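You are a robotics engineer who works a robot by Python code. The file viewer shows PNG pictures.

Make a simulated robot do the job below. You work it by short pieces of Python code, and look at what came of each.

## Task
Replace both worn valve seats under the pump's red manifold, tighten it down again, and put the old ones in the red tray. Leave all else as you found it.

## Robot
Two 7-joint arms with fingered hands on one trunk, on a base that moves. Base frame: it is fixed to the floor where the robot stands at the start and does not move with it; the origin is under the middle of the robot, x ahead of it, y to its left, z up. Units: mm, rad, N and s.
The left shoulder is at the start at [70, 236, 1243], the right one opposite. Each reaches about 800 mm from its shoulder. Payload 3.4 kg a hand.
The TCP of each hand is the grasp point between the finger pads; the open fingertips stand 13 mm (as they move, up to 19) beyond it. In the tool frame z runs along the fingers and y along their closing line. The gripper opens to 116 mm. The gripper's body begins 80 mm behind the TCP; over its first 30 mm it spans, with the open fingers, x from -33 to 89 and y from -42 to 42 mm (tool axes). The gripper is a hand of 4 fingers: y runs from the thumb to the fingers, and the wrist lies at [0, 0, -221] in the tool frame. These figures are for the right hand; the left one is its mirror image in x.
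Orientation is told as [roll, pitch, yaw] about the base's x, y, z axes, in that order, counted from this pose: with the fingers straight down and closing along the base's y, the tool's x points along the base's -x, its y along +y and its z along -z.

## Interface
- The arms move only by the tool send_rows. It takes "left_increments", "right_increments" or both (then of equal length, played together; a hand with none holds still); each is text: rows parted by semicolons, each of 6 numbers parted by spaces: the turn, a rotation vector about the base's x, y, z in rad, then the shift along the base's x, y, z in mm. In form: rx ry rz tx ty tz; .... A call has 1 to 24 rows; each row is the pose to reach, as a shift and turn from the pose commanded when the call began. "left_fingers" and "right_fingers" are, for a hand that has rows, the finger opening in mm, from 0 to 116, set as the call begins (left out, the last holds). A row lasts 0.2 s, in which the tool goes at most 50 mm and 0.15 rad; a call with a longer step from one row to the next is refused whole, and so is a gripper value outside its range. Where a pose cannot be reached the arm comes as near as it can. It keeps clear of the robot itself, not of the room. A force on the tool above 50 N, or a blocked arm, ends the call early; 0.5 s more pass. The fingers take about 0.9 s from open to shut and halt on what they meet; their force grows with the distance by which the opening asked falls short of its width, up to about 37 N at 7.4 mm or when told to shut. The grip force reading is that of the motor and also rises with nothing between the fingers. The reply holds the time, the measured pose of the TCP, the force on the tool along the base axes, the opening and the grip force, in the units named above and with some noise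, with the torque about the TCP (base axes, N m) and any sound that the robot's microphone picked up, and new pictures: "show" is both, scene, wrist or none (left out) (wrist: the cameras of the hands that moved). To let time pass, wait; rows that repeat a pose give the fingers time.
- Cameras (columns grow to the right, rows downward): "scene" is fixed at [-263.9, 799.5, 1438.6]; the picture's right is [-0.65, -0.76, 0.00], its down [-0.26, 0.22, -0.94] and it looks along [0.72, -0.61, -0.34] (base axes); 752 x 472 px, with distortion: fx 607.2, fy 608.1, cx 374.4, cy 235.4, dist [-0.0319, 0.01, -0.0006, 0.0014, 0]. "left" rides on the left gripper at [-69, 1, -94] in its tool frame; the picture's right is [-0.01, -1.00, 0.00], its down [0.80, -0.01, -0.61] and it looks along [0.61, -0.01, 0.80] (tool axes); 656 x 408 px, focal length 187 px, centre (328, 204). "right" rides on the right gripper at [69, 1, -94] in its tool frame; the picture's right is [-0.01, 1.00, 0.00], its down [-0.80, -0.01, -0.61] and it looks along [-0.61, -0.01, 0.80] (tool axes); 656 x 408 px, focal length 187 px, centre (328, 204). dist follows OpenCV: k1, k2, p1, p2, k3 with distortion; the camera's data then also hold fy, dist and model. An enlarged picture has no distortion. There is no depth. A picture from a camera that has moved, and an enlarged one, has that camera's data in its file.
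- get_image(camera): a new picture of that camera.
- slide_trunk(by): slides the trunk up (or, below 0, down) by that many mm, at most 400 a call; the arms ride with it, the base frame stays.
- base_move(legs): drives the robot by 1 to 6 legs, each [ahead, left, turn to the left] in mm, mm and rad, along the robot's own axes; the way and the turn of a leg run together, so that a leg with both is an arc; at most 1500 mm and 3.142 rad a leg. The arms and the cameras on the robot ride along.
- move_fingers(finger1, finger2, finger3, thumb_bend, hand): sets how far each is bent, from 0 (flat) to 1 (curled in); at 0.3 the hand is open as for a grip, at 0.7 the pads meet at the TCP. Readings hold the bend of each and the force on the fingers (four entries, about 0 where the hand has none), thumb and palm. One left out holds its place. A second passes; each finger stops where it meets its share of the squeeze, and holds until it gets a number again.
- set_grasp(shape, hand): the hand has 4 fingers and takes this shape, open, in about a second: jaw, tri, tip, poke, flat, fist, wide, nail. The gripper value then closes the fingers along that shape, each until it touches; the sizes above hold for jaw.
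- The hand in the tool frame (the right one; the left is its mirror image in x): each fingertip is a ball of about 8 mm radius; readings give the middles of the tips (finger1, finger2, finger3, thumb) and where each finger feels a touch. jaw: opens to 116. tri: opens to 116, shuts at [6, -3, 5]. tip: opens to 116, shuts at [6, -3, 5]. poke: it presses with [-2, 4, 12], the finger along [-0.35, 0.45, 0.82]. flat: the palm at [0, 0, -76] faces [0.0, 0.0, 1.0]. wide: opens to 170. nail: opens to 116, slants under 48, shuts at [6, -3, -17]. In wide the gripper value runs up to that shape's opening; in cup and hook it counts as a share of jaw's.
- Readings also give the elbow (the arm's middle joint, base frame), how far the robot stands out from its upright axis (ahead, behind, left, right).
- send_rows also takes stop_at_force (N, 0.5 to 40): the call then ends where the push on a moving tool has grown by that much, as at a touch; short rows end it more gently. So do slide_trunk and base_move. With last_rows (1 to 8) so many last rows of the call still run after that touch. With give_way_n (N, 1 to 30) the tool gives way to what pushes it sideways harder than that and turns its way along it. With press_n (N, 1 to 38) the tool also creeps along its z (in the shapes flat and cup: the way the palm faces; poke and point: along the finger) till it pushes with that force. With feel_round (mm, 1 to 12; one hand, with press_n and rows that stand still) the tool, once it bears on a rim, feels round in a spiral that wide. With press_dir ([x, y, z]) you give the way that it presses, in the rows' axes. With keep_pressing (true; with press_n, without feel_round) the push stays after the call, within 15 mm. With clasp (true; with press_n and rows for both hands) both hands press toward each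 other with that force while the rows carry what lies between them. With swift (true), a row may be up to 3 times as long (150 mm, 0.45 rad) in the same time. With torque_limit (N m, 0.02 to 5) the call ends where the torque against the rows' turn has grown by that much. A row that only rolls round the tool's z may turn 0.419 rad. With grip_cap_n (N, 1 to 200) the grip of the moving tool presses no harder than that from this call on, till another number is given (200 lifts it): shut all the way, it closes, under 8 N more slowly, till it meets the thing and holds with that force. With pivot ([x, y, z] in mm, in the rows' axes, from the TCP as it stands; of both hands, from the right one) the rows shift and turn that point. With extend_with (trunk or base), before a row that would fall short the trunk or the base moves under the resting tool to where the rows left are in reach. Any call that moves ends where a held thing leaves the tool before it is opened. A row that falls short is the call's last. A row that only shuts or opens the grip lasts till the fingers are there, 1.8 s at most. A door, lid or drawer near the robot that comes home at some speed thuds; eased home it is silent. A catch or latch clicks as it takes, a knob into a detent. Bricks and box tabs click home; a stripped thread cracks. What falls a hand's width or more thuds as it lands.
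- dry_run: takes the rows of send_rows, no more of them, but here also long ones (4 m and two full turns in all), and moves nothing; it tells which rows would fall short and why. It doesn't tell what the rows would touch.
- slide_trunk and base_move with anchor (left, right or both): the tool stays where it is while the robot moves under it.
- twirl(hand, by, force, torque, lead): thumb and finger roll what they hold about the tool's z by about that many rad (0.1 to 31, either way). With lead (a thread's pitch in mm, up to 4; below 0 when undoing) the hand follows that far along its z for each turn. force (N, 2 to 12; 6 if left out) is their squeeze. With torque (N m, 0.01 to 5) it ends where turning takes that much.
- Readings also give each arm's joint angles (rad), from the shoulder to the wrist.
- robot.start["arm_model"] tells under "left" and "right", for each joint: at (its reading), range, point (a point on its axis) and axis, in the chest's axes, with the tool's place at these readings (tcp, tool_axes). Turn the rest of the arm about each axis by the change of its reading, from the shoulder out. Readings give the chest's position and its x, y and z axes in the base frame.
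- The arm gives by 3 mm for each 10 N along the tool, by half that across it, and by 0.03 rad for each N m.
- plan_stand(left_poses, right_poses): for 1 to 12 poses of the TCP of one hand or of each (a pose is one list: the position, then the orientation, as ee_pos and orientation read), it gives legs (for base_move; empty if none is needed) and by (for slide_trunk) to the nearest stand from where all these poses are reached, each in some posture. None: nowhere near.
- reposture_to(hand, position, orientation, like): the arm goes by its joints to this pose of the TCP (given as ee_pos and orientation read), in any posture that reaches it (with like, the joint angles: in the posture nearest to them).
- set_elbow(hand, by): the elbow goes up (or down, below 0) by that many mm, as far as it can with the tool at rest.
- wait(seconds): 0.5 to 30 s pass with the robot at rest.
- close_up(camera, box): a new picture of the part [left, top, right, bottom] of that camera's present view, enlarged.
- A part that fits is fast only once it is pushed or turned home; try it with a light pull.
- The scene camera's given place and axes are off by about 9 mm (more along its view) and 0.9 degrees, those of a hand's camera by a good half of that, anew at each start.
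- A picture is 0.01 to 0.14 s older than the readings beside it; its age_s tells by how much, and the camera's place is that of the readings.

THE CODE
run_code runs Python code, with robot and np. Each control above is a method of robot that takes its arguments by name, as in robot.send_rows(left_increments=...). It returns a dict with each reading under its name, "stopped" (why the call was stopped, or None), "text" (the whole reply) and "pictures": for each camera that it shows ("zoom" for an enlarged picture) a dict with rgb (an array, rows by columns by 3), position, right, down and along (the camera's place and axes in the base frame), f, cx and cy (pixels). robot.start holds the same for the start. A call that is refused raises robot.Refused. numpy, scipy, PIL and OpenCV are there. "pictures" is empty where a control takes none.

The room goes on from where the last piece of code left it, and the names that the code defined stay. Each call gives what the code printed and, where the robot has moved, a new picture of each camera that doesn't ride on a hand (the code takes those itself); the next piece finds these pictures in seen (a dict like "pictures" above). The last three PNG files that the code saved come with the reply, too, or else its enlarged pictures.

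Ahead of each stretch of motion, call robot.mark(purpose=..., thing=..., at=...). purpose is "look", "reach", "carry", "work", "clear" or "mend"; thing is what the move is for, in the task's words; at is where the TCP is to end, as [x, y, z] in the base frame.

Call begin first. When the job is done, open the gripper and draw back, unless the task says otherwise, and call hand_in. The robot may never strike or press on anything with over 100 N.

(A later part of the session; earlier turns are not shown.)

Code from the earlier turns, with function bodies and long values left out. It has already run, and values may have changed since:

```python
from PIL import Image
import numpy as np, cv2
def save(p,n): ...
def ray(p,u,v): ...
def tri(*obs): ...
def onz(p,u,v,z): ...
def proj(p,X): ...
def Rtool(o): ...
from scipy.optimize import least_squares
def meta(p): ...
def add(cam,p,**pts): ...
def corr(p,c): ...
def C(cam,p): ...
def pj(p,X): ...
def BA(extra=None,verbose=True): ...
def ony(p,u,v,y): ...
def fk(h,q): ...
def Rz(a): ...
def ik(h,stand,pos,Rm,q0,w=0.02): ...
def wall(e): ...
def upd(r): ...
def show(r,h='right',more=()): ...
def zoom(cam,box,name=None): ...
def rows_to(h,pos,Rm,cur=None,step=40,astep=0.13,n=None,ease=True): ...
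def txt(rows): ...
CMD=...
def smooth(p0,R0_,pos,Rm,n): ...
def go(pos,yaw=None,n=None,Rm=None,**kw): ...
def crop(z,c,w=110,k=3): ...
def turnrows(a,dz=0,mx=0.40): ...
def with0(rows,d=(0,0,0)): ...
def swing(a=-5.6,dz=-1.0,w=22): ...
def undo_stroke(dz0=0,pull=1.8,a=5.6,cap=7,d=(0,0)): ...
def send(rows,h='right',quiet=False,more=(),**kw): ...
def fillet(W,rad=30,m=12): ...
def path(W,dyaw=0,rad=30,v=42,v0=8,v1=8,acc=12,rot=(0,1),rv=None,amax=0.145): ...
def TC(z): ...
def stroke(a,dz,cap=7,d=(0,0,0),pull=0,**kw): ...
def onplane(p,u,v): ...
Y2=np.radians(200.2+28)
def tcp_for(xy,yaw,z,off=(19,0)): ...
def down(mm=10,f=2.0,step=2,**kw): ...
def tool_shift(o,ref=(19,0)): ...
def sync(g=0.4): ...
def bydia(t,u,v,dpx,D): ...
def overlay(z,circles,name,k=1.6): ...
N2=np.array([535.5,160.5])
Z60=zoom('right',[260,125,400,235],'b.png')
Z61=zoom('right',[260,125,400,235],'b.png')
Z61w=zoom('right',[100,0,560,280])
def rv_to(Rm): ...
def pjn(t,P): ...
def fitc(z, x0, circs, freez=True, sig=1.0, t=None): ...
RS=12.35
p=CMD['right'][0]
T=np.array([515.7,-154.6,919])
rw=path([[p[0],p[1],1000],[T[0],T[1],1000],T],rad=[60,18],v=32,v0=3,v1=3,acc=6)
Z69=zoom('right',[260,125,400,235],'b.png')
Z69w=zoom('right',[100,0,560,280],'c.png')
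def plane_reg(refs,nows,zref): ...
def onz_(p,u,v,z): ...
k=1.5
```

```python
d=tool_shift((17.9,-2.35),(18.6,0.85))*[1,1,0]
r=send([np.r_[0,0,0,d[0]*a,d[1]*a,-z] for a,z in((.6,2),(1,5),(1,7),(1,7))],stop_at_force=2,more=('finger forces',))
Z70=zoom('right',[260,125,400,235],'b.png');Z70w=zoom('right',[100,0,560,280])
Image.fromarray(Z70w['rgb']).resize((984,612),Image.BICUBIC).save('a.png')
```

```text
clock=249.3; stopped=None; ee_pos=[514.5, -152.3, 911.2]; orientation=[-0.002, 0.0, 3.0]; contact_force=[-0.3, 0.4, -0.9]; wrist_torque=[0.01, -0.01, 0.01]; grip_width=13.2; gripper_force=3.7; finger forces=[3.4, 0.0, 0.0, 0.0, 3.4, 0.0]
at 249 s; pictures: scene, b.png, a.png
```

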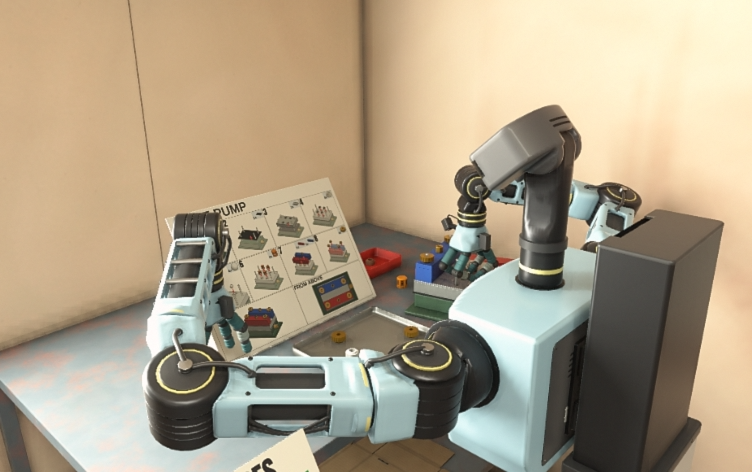

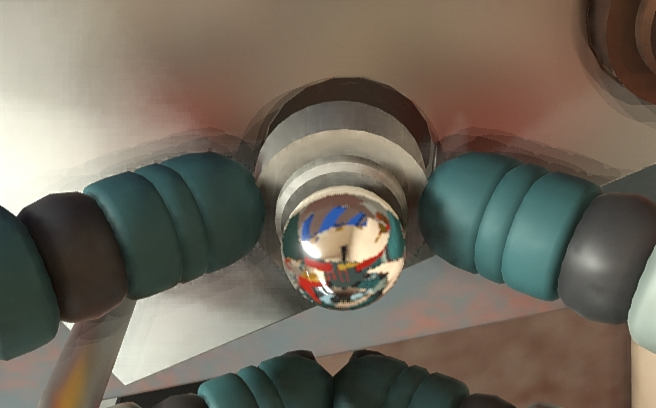

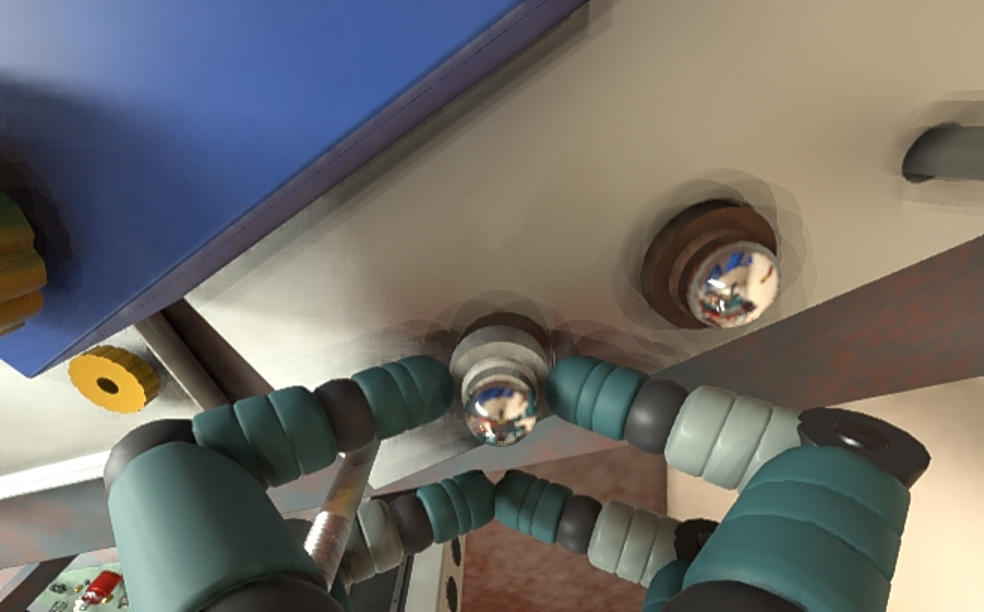

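```python
x,e=plane_reg([(Z61w,163/k,302/k),(Z61w,907/k,180/k),(Z61,107,401)],[(Z70w,183/k,298/k),(Z70w,902/k,170/k),(Z70,125,385)],-2.2);print(x,e)
print(fitc(Z70,[19.8,1.5,x[2]],[(0,12.9,-70,70)],freez=False))
```

```text
[ 0.441  2.011  1.962 -0.011] 0.09
[19.67  2.02  1.96]
at 249 s; pictures: none, as the robot has not moved
```

```python
d=tool_shift((19.65,2.0),(18.6,0.85))*[.55,.55,0]
r=send([np.r_[0,0,0,d[0],d[1],-z] for z in(1,2,2.5,2.5)],stop_at_force=2,more=('finger forces',))
Z71=zoom('right',[260,125,400,235],'b.png');Z71w=zoom('right',[100,0,560,280])
def track(zr,zn,pts,win=22,srch=40):
    out=[]
    a=cv2.cvtColor(zr['rgb'],cv2.COLOR_RGB2GRAY).astype(np.float32);b=cv2.cvtColor(zn['rgb'],cv2.COLOR_RGB2GRAY).astype(np.float32)
    b=cv2.copyMakeBorder(b,80,80,80,80,cv2.BORDER_REPLICATE)
    for u,v in pts:
        T_=cv2.getRectSubPix(a,(win,win),(u,v));S_=cv2.getRectSubPix(b,(win+2*srch,win+2*srch),(u+80,v+80))
        m=cv2.matchTemplate(cv2.resize(S_,None,fx=4,fy=4),cv2.resize(T_,None,fx=4,fy=4),cv2.TM_CCOEFF_NORMED);_,sc,_,loc=cv2.minMaxLoc(m)
        out.append((u+loc[0]/4-srch,v+loc[1]/4-srch,round(sc,2)))
    return out
pw=track(Z70w,Z71w,[(183/k,298/k),(902/k,170/k)],srch=20);pn=track(Z70,Z71,[(125,385)],srch=20);print(pw,pn)
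x,e=plane_reg([(Z61w,163/k,302/k),(Z61w,907/k,180/k),(Z61,107,401)],[(Z71w,*pw[0][:2]),(Z71w,*pw[1][:2]),(Z71,*pn[0][:2])],-2.2);print(x,e,'pocket',x[:2]+[19.15,0])
```

```text
clock=250.2; stopped=None; ee_pos=[514.2, -152.5, 908.8]; orientation=[-0.002, 0.0, 3.0]; contact_force=[0.1, -1.3, -0.5]; wrist_torque=[0.05, 0.01, 0.01]; grip_width=13.2; gripper_force=4.2; finger forces=[3.3, 0.0, 0.1, 0.1, 3.3, 0.1]
[(117.25, 203.16666666666666, 0.99), (605.3333333333334, 117.33333333333331, 1.0)] [(120.5, 397.5, 0.97)]
[-0.322  1.581 -0.61  -0.011] 0.06 pocket [18.828  1.581]
at 250 s; pictures: scene, b.png
```

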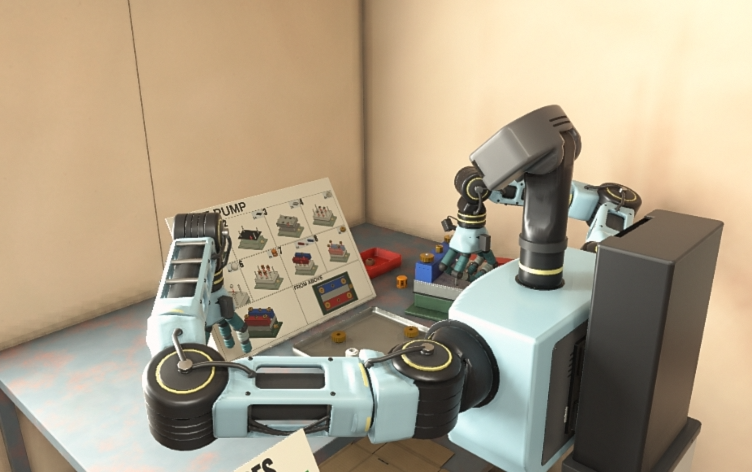

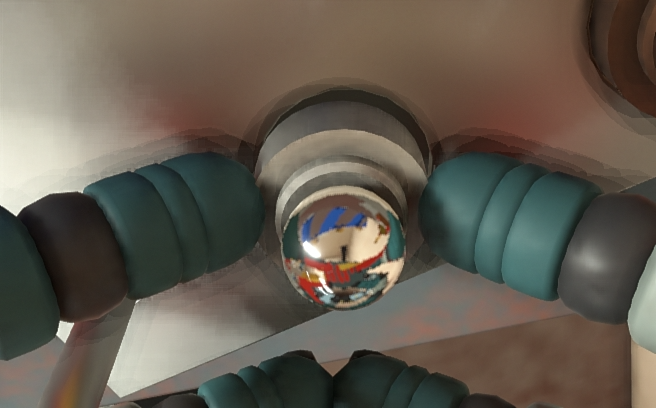

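```python
robot.mark(purpose='work',thing='first new valve seat, into its pocket',at=list((CMD['right'][0]-[0,0,4]).round(1)))
d=tool_shift((18.83,1.58),(18.6,0.85))*[.8,.8,0]
r=send([np.r_[0,0,0,d[0],d[1],-z] for z in(0.5,1.5,2.5,3.5,4.3,5)],stop_at_force=3,more=('finger forces','touch','fingertips'))
Z72=zoom('right',[260,125,400,235],'b.png');Z72w=zoom('right',[100,0,560,280])
pw=track(Z71w,Z72w,[p_[:2] for p_ in pw],srch=20)
print(plane_reg([(Z61w,163/k,302/k),(Z61w,907/k,180/k)],[(Z72w,*pw[0][:2]),(Z72w,*pw[1][:2])],-2.2))
Z72s=zoom('scene',[440,240,495,290],'a.png')
```

```text
clock=251.9; stopped=stopped in row 6 (right hand): the force on the tool changed by as much as was asked; the commanded pose now lies on the row's line, as far along as the tool got; ee_pos=[515.4, -153.0, 906.2]; orientation=[-0.003, 0.0, 3.0]; contact_force=[-0.7, 0.0, 1.4]; wrist_torque=[0.01, -0.03, 0.02]; grip_width=13.4; gripper_force=3.5; finger forces=[4.1, 0.0, 0.1, 0.0, 5.0, 0.0]; touch=[[18.5, 13.0, -16.6], None, None, [17.8, -12.1, -16.3]]; fingertips=[[18.8, 18.8, -18.0], [-19.1, 5.6, -18.1], [-18.1, -6.7, -17.3], [18.8, -16.6, -18.5]]
   >> ["stopped in row 6 (right hand): the force on the tool changed by as much as was asked; the commanded pose now lies on the row's line, as far along as the tool got"]
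(array([-0.525,  1.482, -2.653, -0.011]), np.float64(0.0))
at 252 s; pictures: scene, b.png, a.png
```

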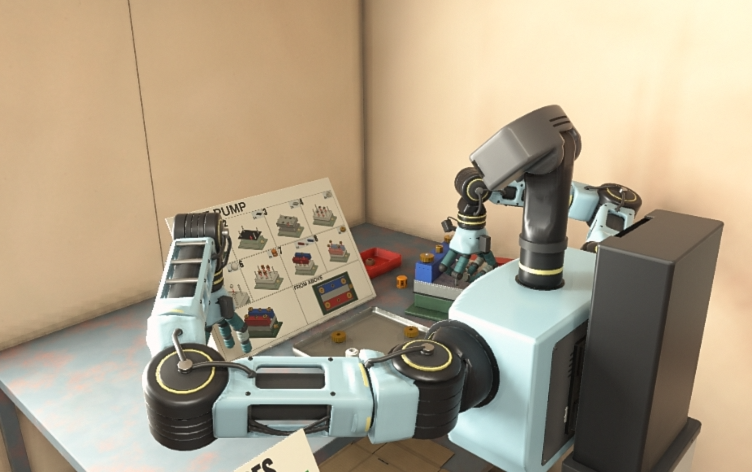

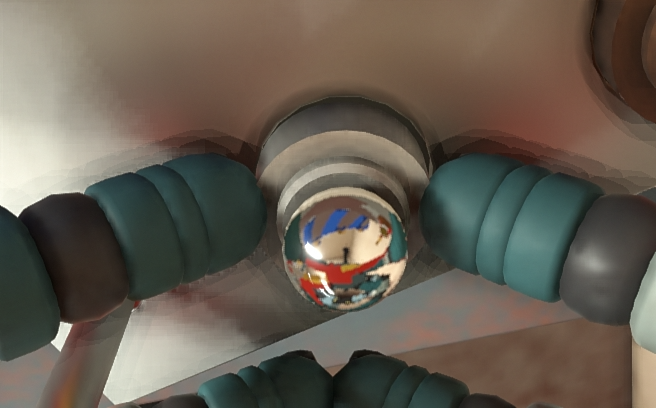

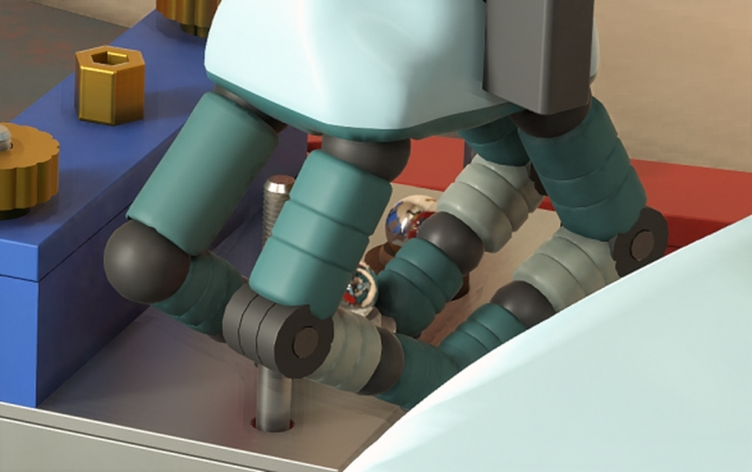

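```python
robot.mark(purpose='clear',thing='first new valve seat',at=list((CMD['right'][0]+[0,0,1]).round(1)))
r=send([np.r_[0,0,0,0,0,0.7]]*2,right_fingers=33,more=('finger forces',))
Z73=zoom('right',[260,125,400,235],'b.png');Z73w=zoom('right',[100,0,560,280])
pw=track(Z72w,Z73w,[p_[:2] for p_ in pw],srch=20)
x,e=plane_reg([(Z61w,163/k,302/k),(Z61w,907/k,180/k)],[(Z73w,*pw[0][:2]),(Z73w,*pw[1][:2])],-2.2);print(x,'pocket',x[:2]+[19.15,0])
s=fitc(Z73,[x[0]+19.15,x[1],x[2]-6],[(0,RS,-120,120)]);print('flange',s,'stands',x[2]-s[2])
Z73s=zoom('scene',[440,240,495,290],'a.png')
```

```text
clock=253.8; stopped=None; ee_pos=[515.2, -151.9, 909.6]; orientation=[0.004, 0.004, 3.001]; contact_force=[0.1, 1.8, 4.5]; wrist_torque=[-0.17, -0.07, 0.02]; grip_width=33.1; gripper_force=0.0; finger forces=[4.9, 0.0, 0.0, 0.0, 0.1, 0.0]
[ 0.068  2.138 -0.195 -0.012] pocket [19.218  2.138]
flange [19.31  2.12 -7.28] stands 7.085
at 254 s; pictures: scene, b.png, a.png
```

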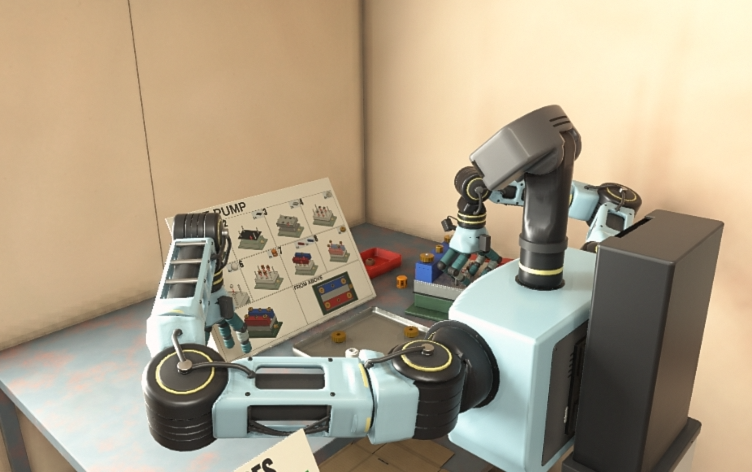

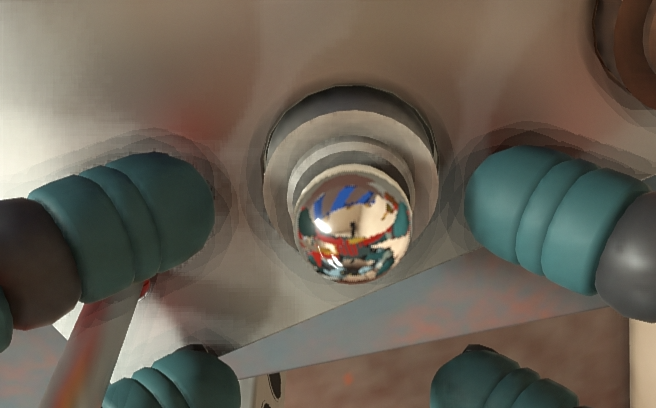

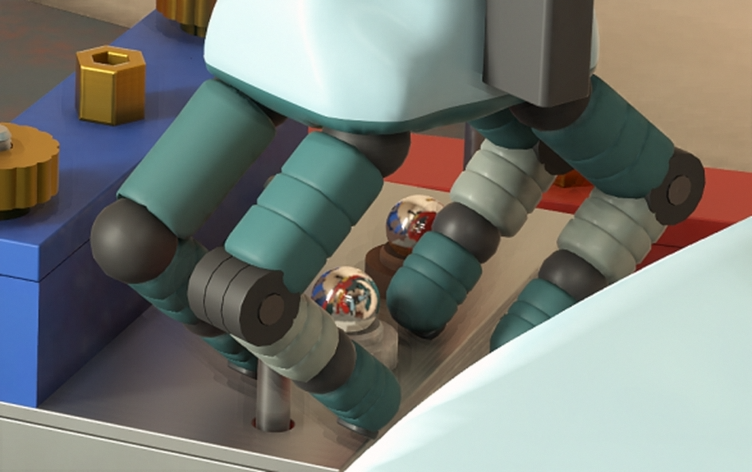

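```python
def hop(T,dyaw,top=984,nup=(5,20,45),nd=None):
    p=CMD['right'][0];T=np.array(T,float);rw=[]
    H=top-p[2]
    for f in (0.07,0.28,0.6,0.9): rw.append(np.r_[0,0,0,0,0,H*f])
    n=max(3,int(np.ceil(abs(dyaw)/0.145)))
    for i in range(1,n+1):
        s=i/n;e=3*s*s-2*s**3;rw.append(np.r_[0,0,dyaw*s,(T-p)[:2]*e,H+6*np.sin(np.pi*s)])
    D=top-T[2]
    for f in (0.2,0.5,0.76,0.93,1): rw.append(np.r_[0,0,dyaw,(T-p)[:2],H-D*f])
    return rw
CMD['right']=(np.array([515.0,-152.7,907.6]),Rtool([0,0,3.002]))
T=[539.3,-217.2,917]
robot.mark(purpose='reach',thing='second ball',at=[539.3,-217.2,915])
rw=hop(T,Y2-3.002);print(len(rw))
r=send(rw,right_fingers=30,more=('finger forces','fingertips'));sync();print(CMD['right'][0])
Z74=zoom('right',[260,125,400,235],'b.png');Z74w=zoom('right',[100,0,560,280],'c.png')
Z74s=zoom('scene',[440,240,495,290],'a.png')
```

```text
16
clock=257.3; stopped=None; ee_pos=[538.5, -218.7, 917.7]; orientation=[0.0, 0.001, -2.299]; contact_force=[-0.5, 0.2, -0.5]; wrist_torque=[-0.01, 0.02, 0.0]; grip_width=29.7; gripper_force=0.1; finger forces=[0.1, 0.0, 0.1, 0.0, 0.0, 0.0]; fingertips=[[19.1, 23.4, -17.0], [-19.7, 22.7, -17.6], [-19.1, -23.6, -16.9], [18.5, -22.3, -16.9]]
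[ 538.98 -217.8   917.28]
at 257 s; pictures: scene, b.png, c.png, a.png
```

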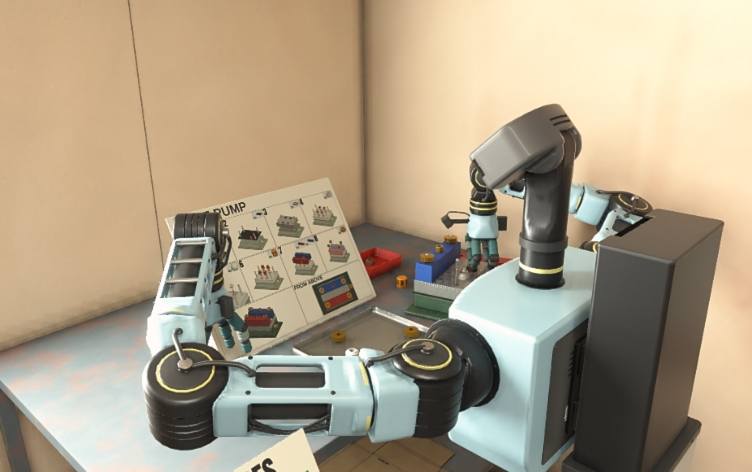

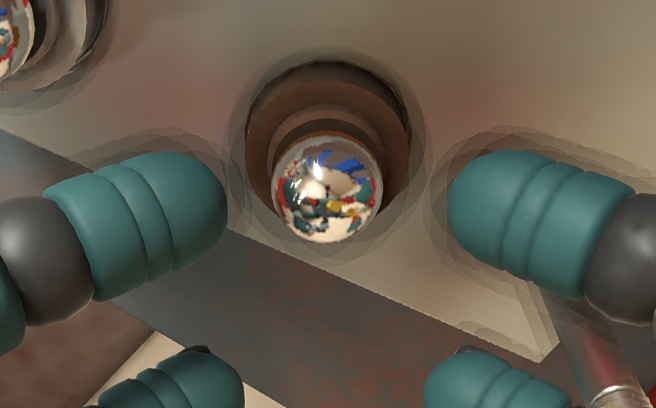

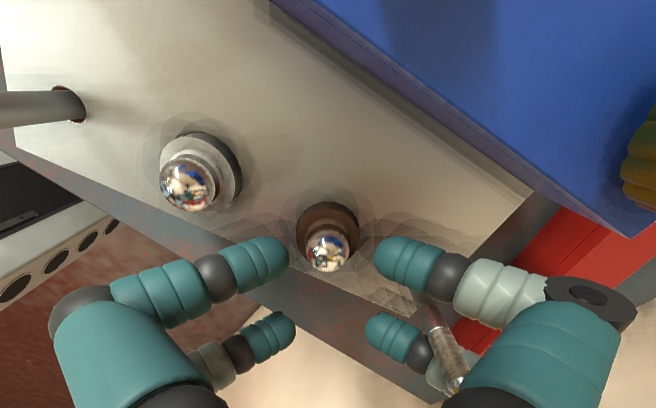

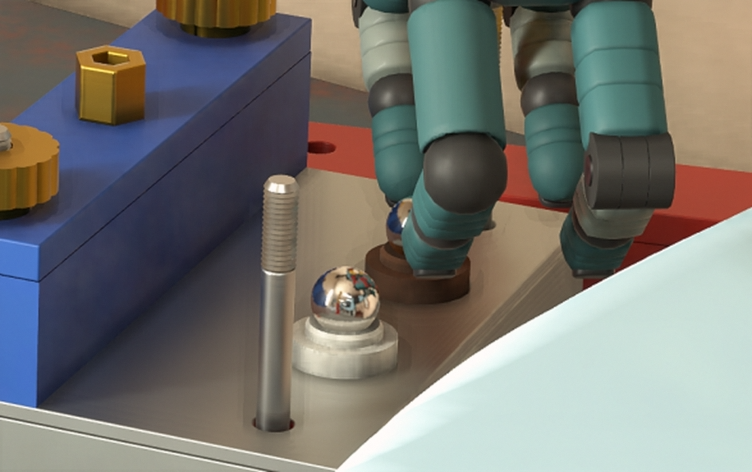

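```python
s=fitc(Z74,[19.5,-1,1],[(0,RS,-115,115)]);print(s,bydia(TC(Z74),328,188,110,16),onz(TC(Z74),328,188,s[2]-8.7))
overlay(Z74,[(s[0],s[1],s[2],RS,(0,255,0)),(s[0],s[1],s[2]+5.9,12.9,(0,255,255))],'a.png')
```

```text
[19.89 -1.16  1.64] [18.4 -1.  -4.1] [20.1 -1.  -7.1]
at 257 s; pictures: a.png
```

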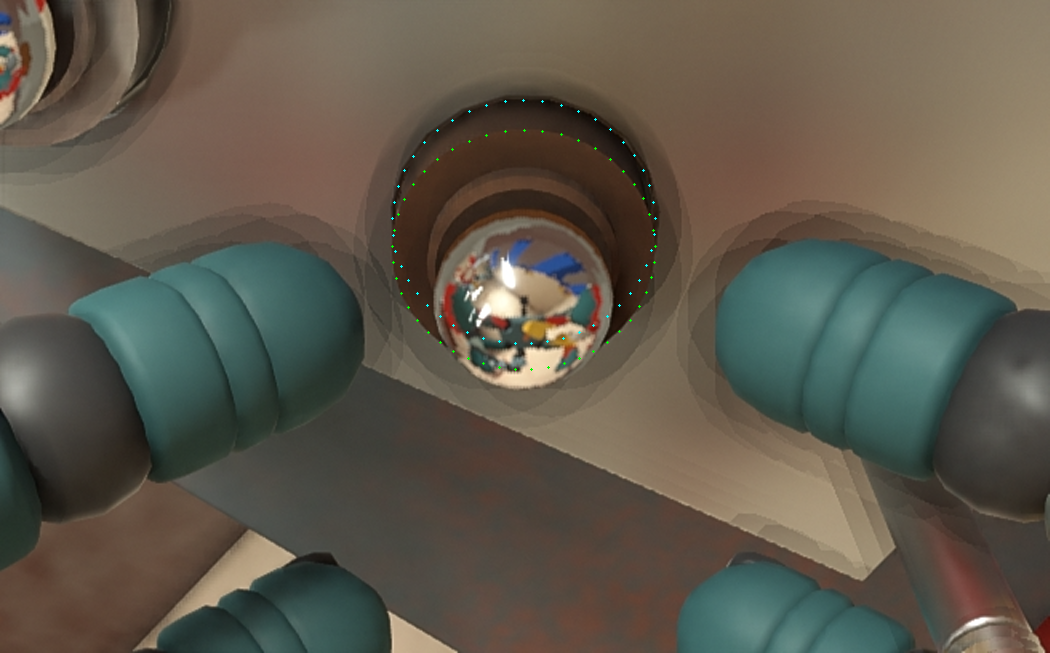

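```python
d=np.r_[0,0,0,tool_shift((19.9,-1.1),(19.1,0))*[.6,.6,0]+[0,0,-4.6]]
r=send([d*0.6]+[d]*5,right_fingers=0,grip_cap_n=4,more=('finger forces','fingertips','touch','mean force'))
Z75=zoom('right',[260,125,400,235],'b.png')
Z75s=zoom('scene',[440,240,495,290],'a.png')
```

```text
clock=259.0; stopped=None; ee_pos=[538.2, -217.2, 912.3]; orientation=[0.0, 0.002, -2.299]; contact_force=[0.1, 0.0, -0.1]; wrist_torque=[0.0, 0.0, 0.0]; grip_width=9.3; gripper_force=4.3; finger forces=[3.0, 0.2, 0.0, 0.0, 3.1, 0.0]; fingertips=[[19.4, 15.3, -18.0], [-19.4, 6.9, -18.2], [-19.1, -7.5, -17.6], [19.0, -14.6, -18.3]]; touch=[[18.5, 11.4, -11.1], None, None, [17.3, -10.4, -11.0]]; mean force=[-0.14, 0.44, 0.56]
at 259 s; pictures: scene, b.png, a.png
```

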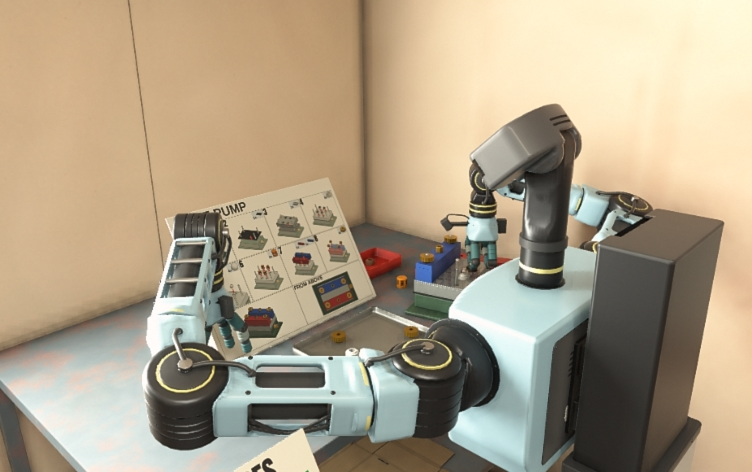

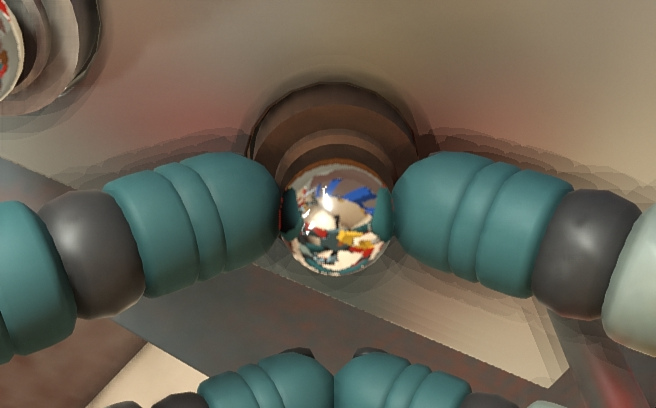

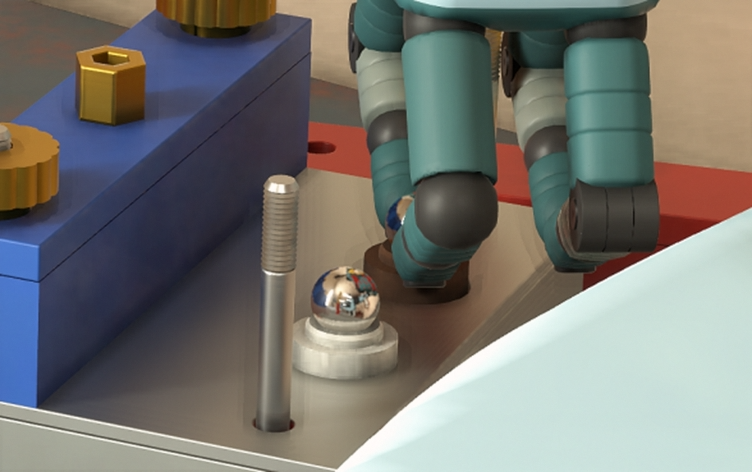

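```python
r=send([np.r_[0,0,0,0,0,0],np.r_[0,0,0,0,0,2.2]],right_fingers=21,more=('finger forces','fingertips'))
r=send([np.zeros(6)]*4,right_fingers=0,grip_cap_n=4,more=('finger forces','fingertips','touch','mean force'))
Z76=zoom('right',[260,125,400,235],'b.png')
Z76s=zoom('scene',[440,240,495,290],'a.png')
```

```text
clock=260.6; stopped=None; ee_pos=[539.7, -217.9, 914.2]; orientation=[0.0, 0.002, -2.299]; contact_force=[-1.1, 0.4, -0.2]; wrist_torque=[0.02, 0.01, 0.01]; grip_width=20.8; gripper_force=0.0; finger forces=[0.0, 0.0, 0.0, 0.0, 0.0, 0.1]; fingertips=[[20.0, 19.0, -17.4], [-18.4, 18.1, -17.8], [-19.5, -18.1, -16.6], [18.6, -18.4, -17.2]]
clock=262.1; stopped=None; ee_pos=[539.8, -217.7, 914.2]; orientation=[0.0, 0.002, -2.299]; contact_force=[-0.3, 0.5, 1.5]; wrist_torque=[-0.02, -0.03, 0.0]; grip_width=9.5; gripper_force=4.5; finger forces=[2.8, 0.0, 0.0, 0.0, 2.8, 0.0]; fingertips=[[18.5, 14.0, -18.0], [-19.1, 6.7, -19.0], [-19.5, -7.8, -18.8], [18.8, -13.8, -17.8]]; touch=[[18.3, 7.9, -17.2], None, None, [17.6, -7.7, -17.8]]; mean force=[-0.02, 0.27, 0.14]
at 262 s; pictures: scene, b.png, a.png
```

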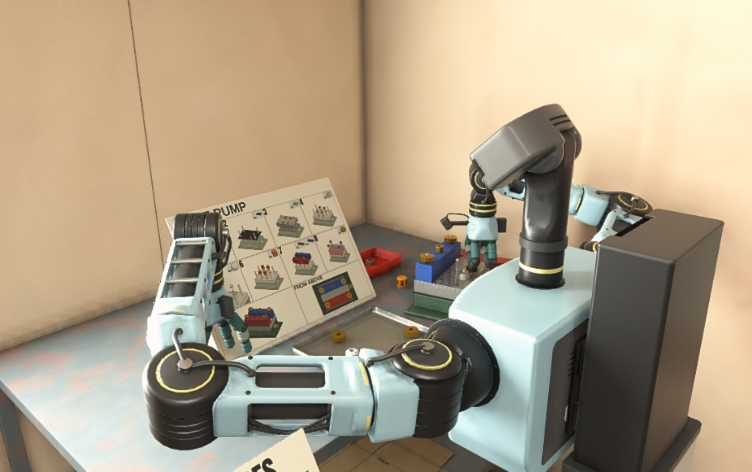

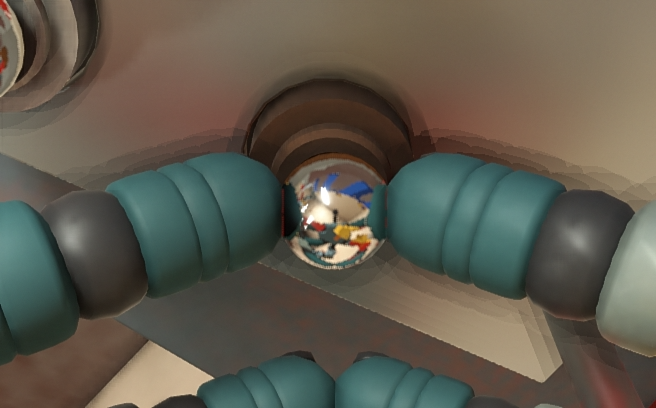

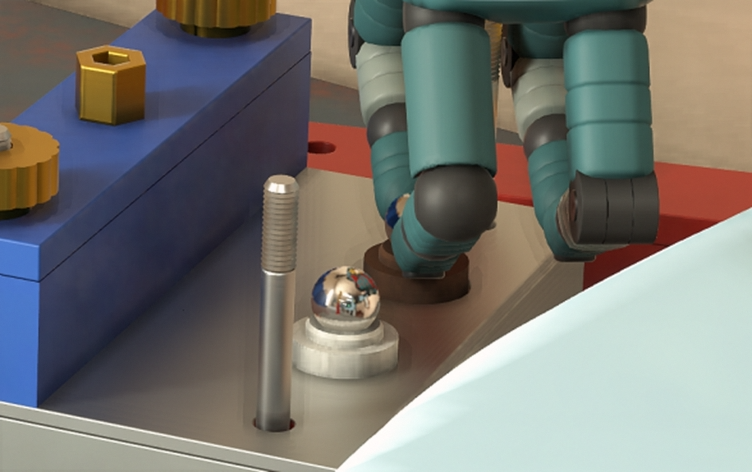

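```python
BALL2_CMD=np.array([539.4,-217.5,914.3]);CMD['right']=(BALL2_CMD.copy(),CMD['right'][1])
p=CMD['right'][0];T=tcp_for(N2,Y2,865,off=(18.4,0.1))
robot.mark(purpose='carry',thing='second ball, onto the second new seat',at=[round(T[0],1),round(T[1],1),847])
rw=path([[p[0],p[1],992],[T[0],T[1],992],T],rad=[16,70],v=38,v0=3,v1=4,acc=8);print(len(rw))
r=send(rw,more=('finger forces','touch'));sync();print(CMD['right'][0])
Z77=zoom('right',[260,115,400,225],'b.png')
Z77s=zoom('scene',[320,315,390,365],'a.png');Z77p=zoom('scene',[440,240,495,290],'c.png')
```

```text
19
clock=267.0; stopped=None; ee_pos=[522.4, 147.4, 865.0]; orientation=[0.002, 0.001, -2.299]; contact_force=[-0.2, 0.1, -0.1]; wrist_torque=[0.0, 0.0, -0.01]; grip_width=9.1; gripper_force=4.0; finger forces=[2.4, 0.1, 0.1, 0.0, 2.4, 0.0]; touch=[[17.8, 7.7, -18.1], None, None, [18.0, -8.0, -17.6]]
[522.85675297 147.06993691 865.        ]
at 267 s; pictures: scene, b.png, a.png, c.png
```

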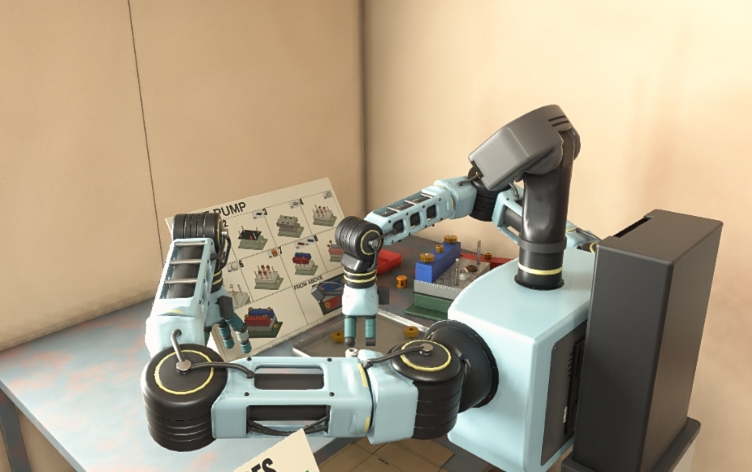

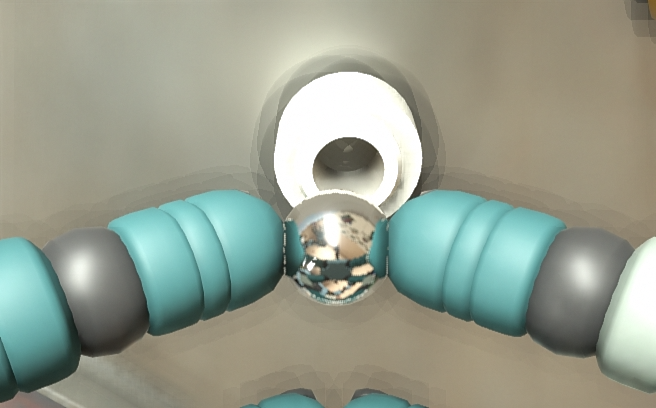

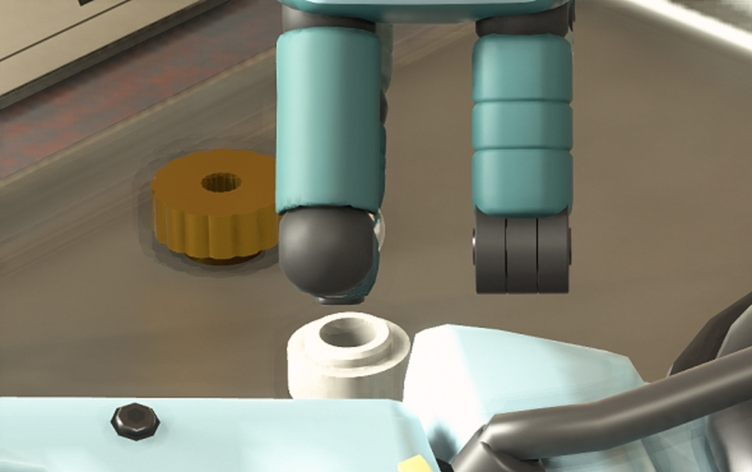

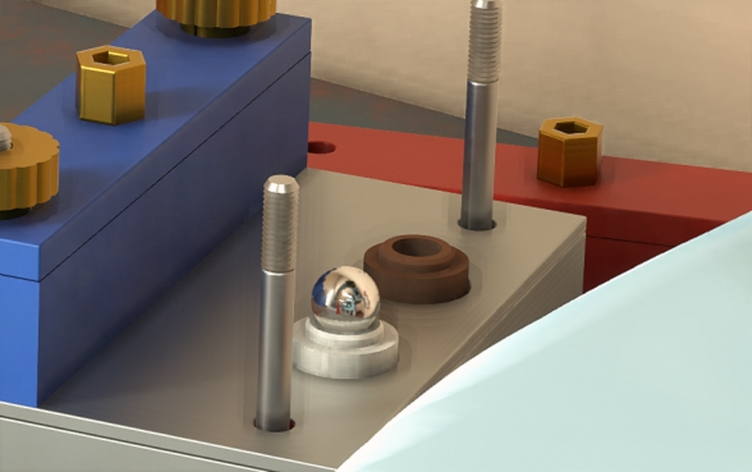

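```python
t=TC(Z77);s=onz(t,348.5,170,865-852.8);b=onz(t,336,248,-11.5);print(s,b,bydia(t,336,248,116,16),fitc(Z77,[s[0],s[1],865-852.8],[(0,6,-120,120),(3.4,RS,70,130),(3.4,RS,-130,-70)]))
assert np.hypot(*(s-b)[:2])<4
d=tool_shift(s,b[:2])*0.75
r=send([np.r_[0,0,0,d[0]*a,d[1]*a,-z] for a,z in((.7,4),(1,9),(1,13),(1,15.5),(1,17.5),(1,19),(1,20.5))],stop_at_force=1.5,more=('finger forces','touch'))
Z78=zoom('right',[260,115,400,225],'b.png')
Z78s=zoom('scene',[320,315,390,365],'a.png')
```

```text
[19.5  2.4 12.2] [ 19.    0.1 -11.5] [ 18.5   0.1 -10.6] [19.08  2.38 12.46]
clock=269.3; stopped=stopped in row 7 (right hand): the force on the tool changed by as much as was asked; the commanded pose now lies on the row's line, as far along as the tool got; ee_pos=[525.7, 147.6, 844.7]; orientation=[0.002, 0.002, -2.299]; contact_force=[0.8, 0.0, 1.3]; wrist_torque=[0.01, -0.02, 0.01]; grip_width=9.2; gripper_force=3.7; finger forces=[3.1, 0.0, 0.0, 0.0, 3.9, 0.0]; touch=[[18.3, 8.3, -18.1], None, None, [17.9, -8.9, -14.3]]
   >> ["stopped in row 7 (right hand): the force on the tool changed by as much as was asked; the commanded pose now lies on the row's line, as far along as the tool got"]
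at 269 s; pictures: scene, b.png, a.png
```

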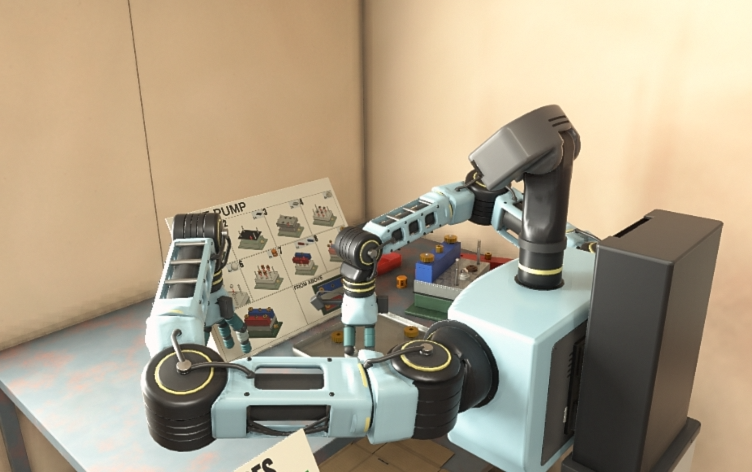

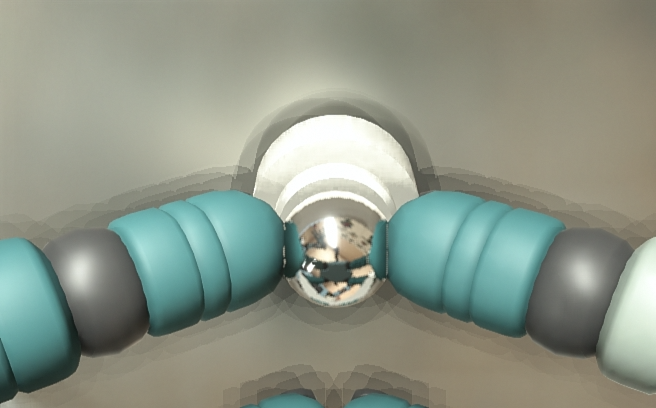

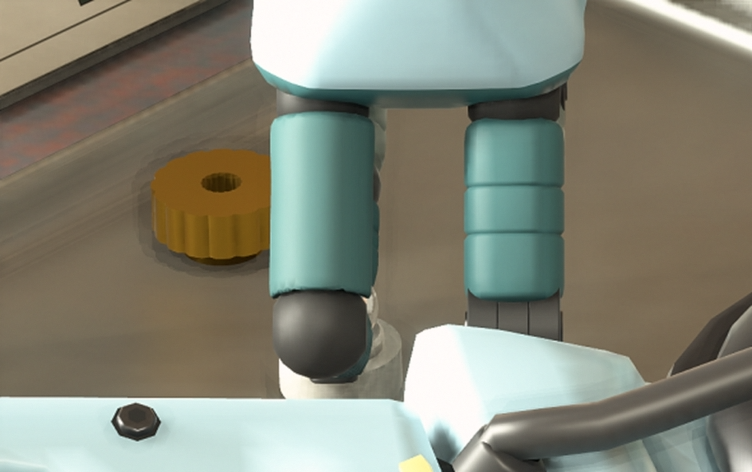

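```python
send([np.r_[0,0,0,0,0,1.4]],more=('finger forces','touch'))
N2_CMD=CMD['right'][0].copy()
p=CMD['right'][0];T=np.array([539.4,-217.5,914.5])
robot.mark(purpose='reach',thing='second worn valve seat',at=[539.4,-217.5,908])
rw=[np.r_[0,0,0,0,0,0.3]]+path([[p[0],p[1],990],[T[0],T[1],990],T],rad=[70,16],v0=6,v1=3,acc=9);print(len(rw))
r=send(rw,right_fingers=35,more=('finger forces',));sync();print(CMD['right'][0])
Z79=zoom('right',[260,125,400,235],'b.png')
Z79s=zoom('scene',[440,240,495,290],'a.png');Z79t=zoom('scene',[320,315,390,365],'c.png')
s=fitc(Z79,[19,0,CMD['right'][0][2]-916.3],[(0,RS,0,360),(-3.4,6,0,360)]);print(s)
```

```text
clock=269.8; stopped=None; ee_pos=[526.7, 147.1, 846.5]; orientation=[0.002, 0.001, -2.301]; contact_force=[0.2, 0.1, 0.0]; wrist_torque=[0.0, -0.02, 0.03]; grip_width=9.2; gripper_force=3.9; finger forces=[2.6, 0.1, 0.1, 0.0, 2.7, 0.0]; touch=[[18.3, 7.7, -18.3], None, None, [17.6, -7.7, -17.1]]
19
clock=275.5; stopped=None; ee_pos=[538.5, -219.5, 914.6]; orientation=[0.0, 0.002, -2.299]; contact_force=[-0.5, 0.3, 0.6]; wrist_torque=[0.0, -0.02, -0.01]; grip_width=34.1; gripper_force=0.0; finger forces=[0.1, 0.0, 0.0, 0.0, 0.0, 0.1]
[ 539.04 -218.3   914.54]
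[20.55 -0.46 -1.33]
at 275 s; pictures: scene, b.png, a.png, c.png
```

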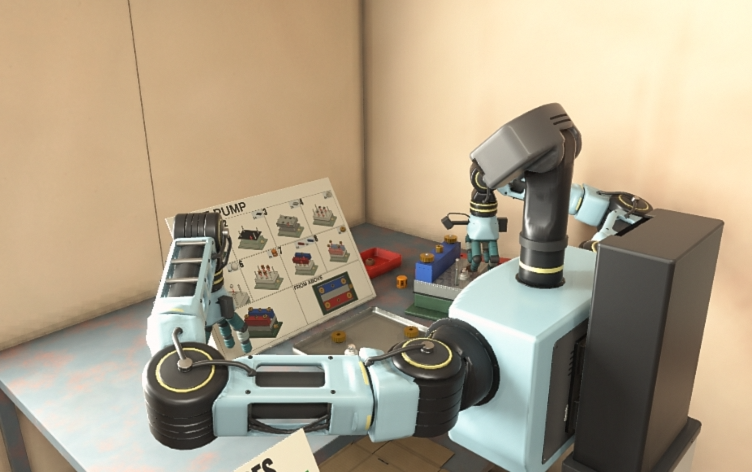

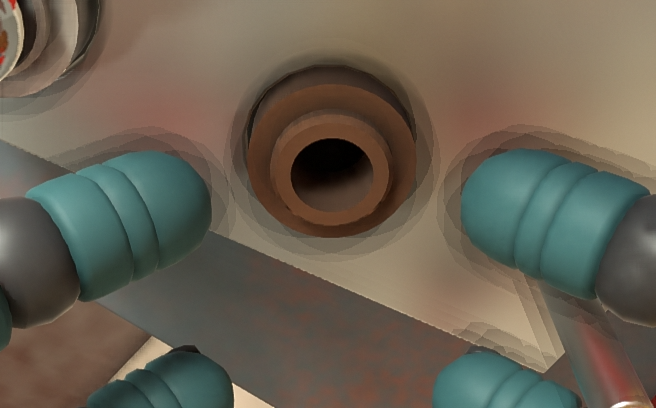

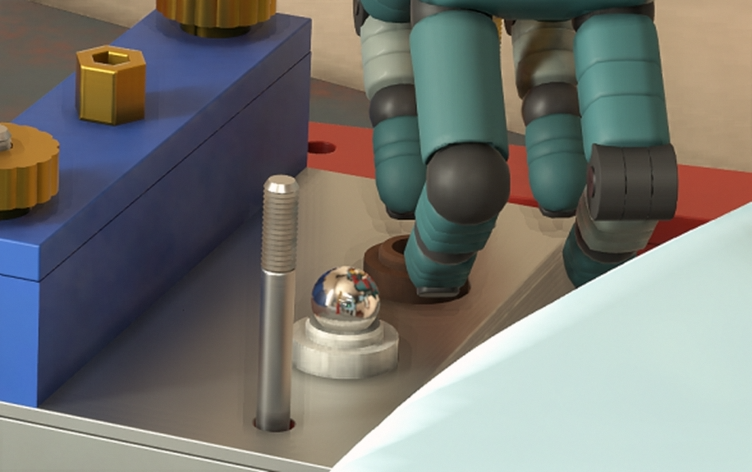

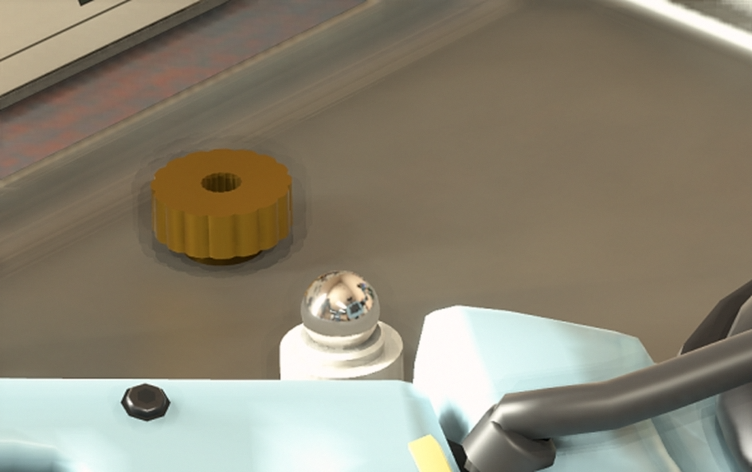

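```python
d=tool_shift(s,(19.2,0.1))*0.7
r=send([np.r_[0,0,0,d[0],d[1],-z] for z in(2.5,5,6.5,7.5,8.5)],stop_at_force=2.5,more=('finger forces',))
Z80=zoom('right',[260,125,400,235]);Z80w=zoom('right',[100,0,560,280],'c.png');s=fitc(Z80,[19.2,0,-8],[(0,RS,0,360),(-3.4,6,0,360)]);print(s)
pk=fitc(Z80,[s[0],s[1],s[2]+5.9],[(0,12.9,-80,80)],freez=False);print('pocket',pk)
assert abs(s[0]-19.2)<1.5 and s[2]<-7
d=np.r_[0,0,0,tool_shift(s,(19.2,0.1))*[.6,.6,0]]
r=send([d]*5,right_fingers=0,grip_cap_n=5,press_n=3,more=('finger forces','fingertips','touch'))
SEAT2_CMD=CMD['right'][0].copy()
robot.mark(purpose='carry',thing='second worn valve seat, to the red tray',at=[845,-143,851])
r=send([np.r_[0,0,0,0,0,z] for z in(2,5,9,12)],more=('finger forces','fingertips','touch'))
Z81=zoom('right',[260,125,400,235],'b.png')
Z81s=zoom('scene',[440,240,495,290],'a.png')
```

```text
clock=277.2; stopped=stopped in row 5 (right hand): the force on the tool changed by as much as was asked; the commanded pose now lies on the row's line, as far along as the tool got; ee_pos=[538.8, -217.2, 908.1]; orientation=[0.002, 0.002, -2.301]; contact_force=[0.6, -1.2, 0.9]; wrist_torque=[-0.01, -0.04, -0.01]; grip_width=33.9; gripper_force=0.1; finger forces=[1.3, 0.0, 0.0, 0.1, 0.1, 0.0]
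   >> ["stopped in row 5 (right hand): the force on the tool changed by as much as was asked; the commanded pose now lies on the row's line, as far along as the tool got"]
[18.93  0.08 -7.99]
pocket [19.11 -0.54 -2.09]
clock=279.4; stopped=None; ee_pos=[537.4, -216.5, 906.3]; orientation=[0.002, 0.002, -2.299]; contact_force=[-0.3, 0.6, 1.8]; wrist_torque=[0.02, -0.04, -0.03]; grip_width=13.0; gripper_force=5.0; finger forces=[3.6, 0.0, 0.1, 0.0, 3.2, 0.0]; fingertips=[[18.6, 17.7, -17.8], [-18.1, 5.8, -19.3], [-19.6, -7.1, -17.5], [18.5, -17.1, -18.5]]; touch=[[18.1, 13.3, -15.2], None, None, [16.8, -11.9, -14.6]]
clock=280.8; stopped=stopped in row 4 (right hand): the held thing left the tool; the commanded pose is now the measured one; ee_pos=[538.5, -216.2, 915.2]; orientation=[0.0, 0.002, -2.299]; contact_force=[-0.2, 0.7, 0.2]; wrist_torque=[0.01, -0.01, 0.02]; grip_width=2.1; gripper_force=0.1; finger forces=[0.3, 0.0, 0.0, 0.0, 1.1, 0.0]; fingertips=[[18.6, 12.3, -17.7], [-19.3, 6.4, -16.0], [-18.9, -7.8, -16.1], [19.1, -10.9, -16.6]]; touch=[None, None, None, [16.7, -7.8, -7.9]]
   >> ['stopped in row 4 (right hand): the held thing left the tool; the commanded pose is now the measured one']
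at 281 s; pictures: scene, c.png, b.png, a.png
```

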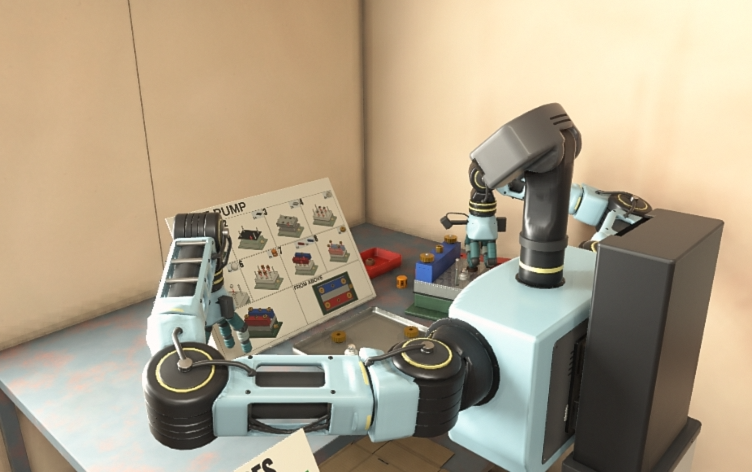

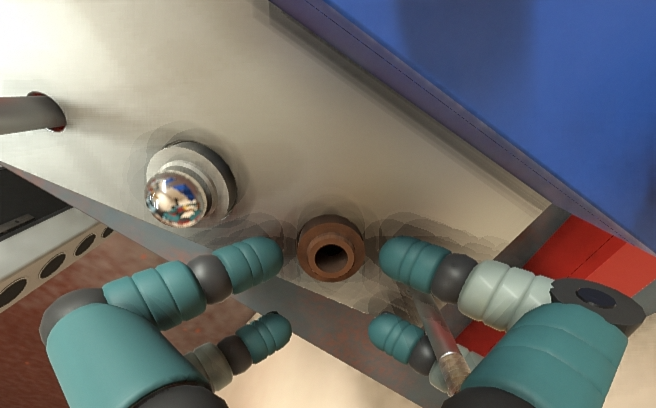

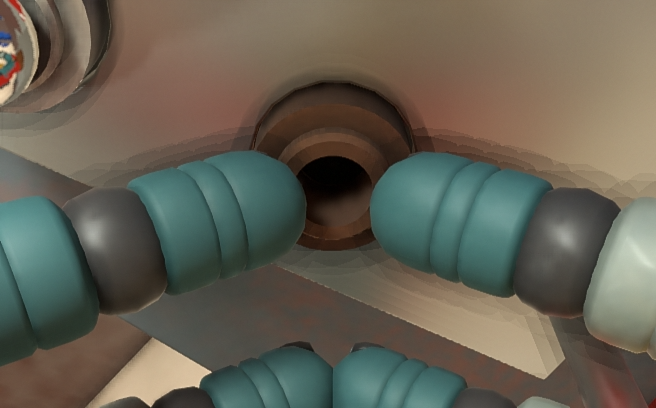

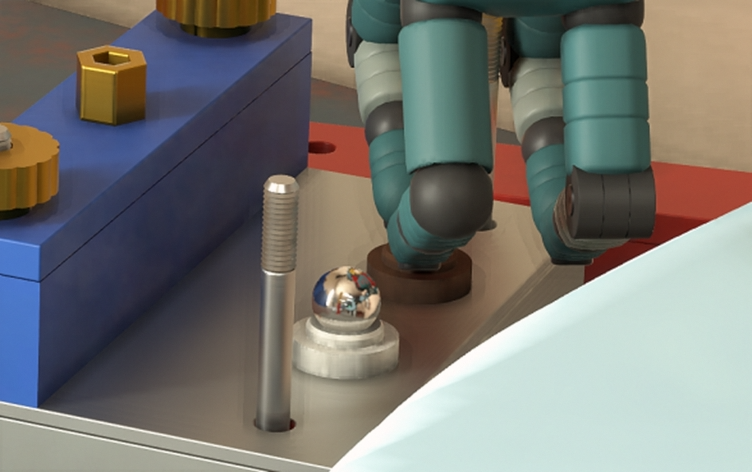

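```python
robot.mark(purpose='mend',thing='second worn valve seat',at=[538.5,-216.8,910.7])
r=send([np.r_[0,0,0,0,0,z] for z in(0.5,0.5,-2,-4)],right_fingers=32,more=('finger forces',))
Z82=zoom('right',[260,125,400,235],'b.png');s=fitc(Z82,[19.2,0,-5],[(0,RS,0,360),(-3.4,6,0,360)]);print(s)
Z82s=zoom('scene',[440,240,495,290],'a.png')
```

```text
clock=282.4; stopped=None; ee_pos=[538.2, -215.3, 912.2]; orientation=[0.0, 0.002, -2.301]; contact_force=[0.9, -0.1, 1.1]; wrist_torque=[0.02, -0.01, 0.02]; grip_width=32.0; gripper_force=0.1; finger forces=[0.1, 0.1, 0.1, 0.0, 0.0, 0.0]
[18.2   0.05 -4.48]
at 282 s; pictures: scene, b.png, a.png
```

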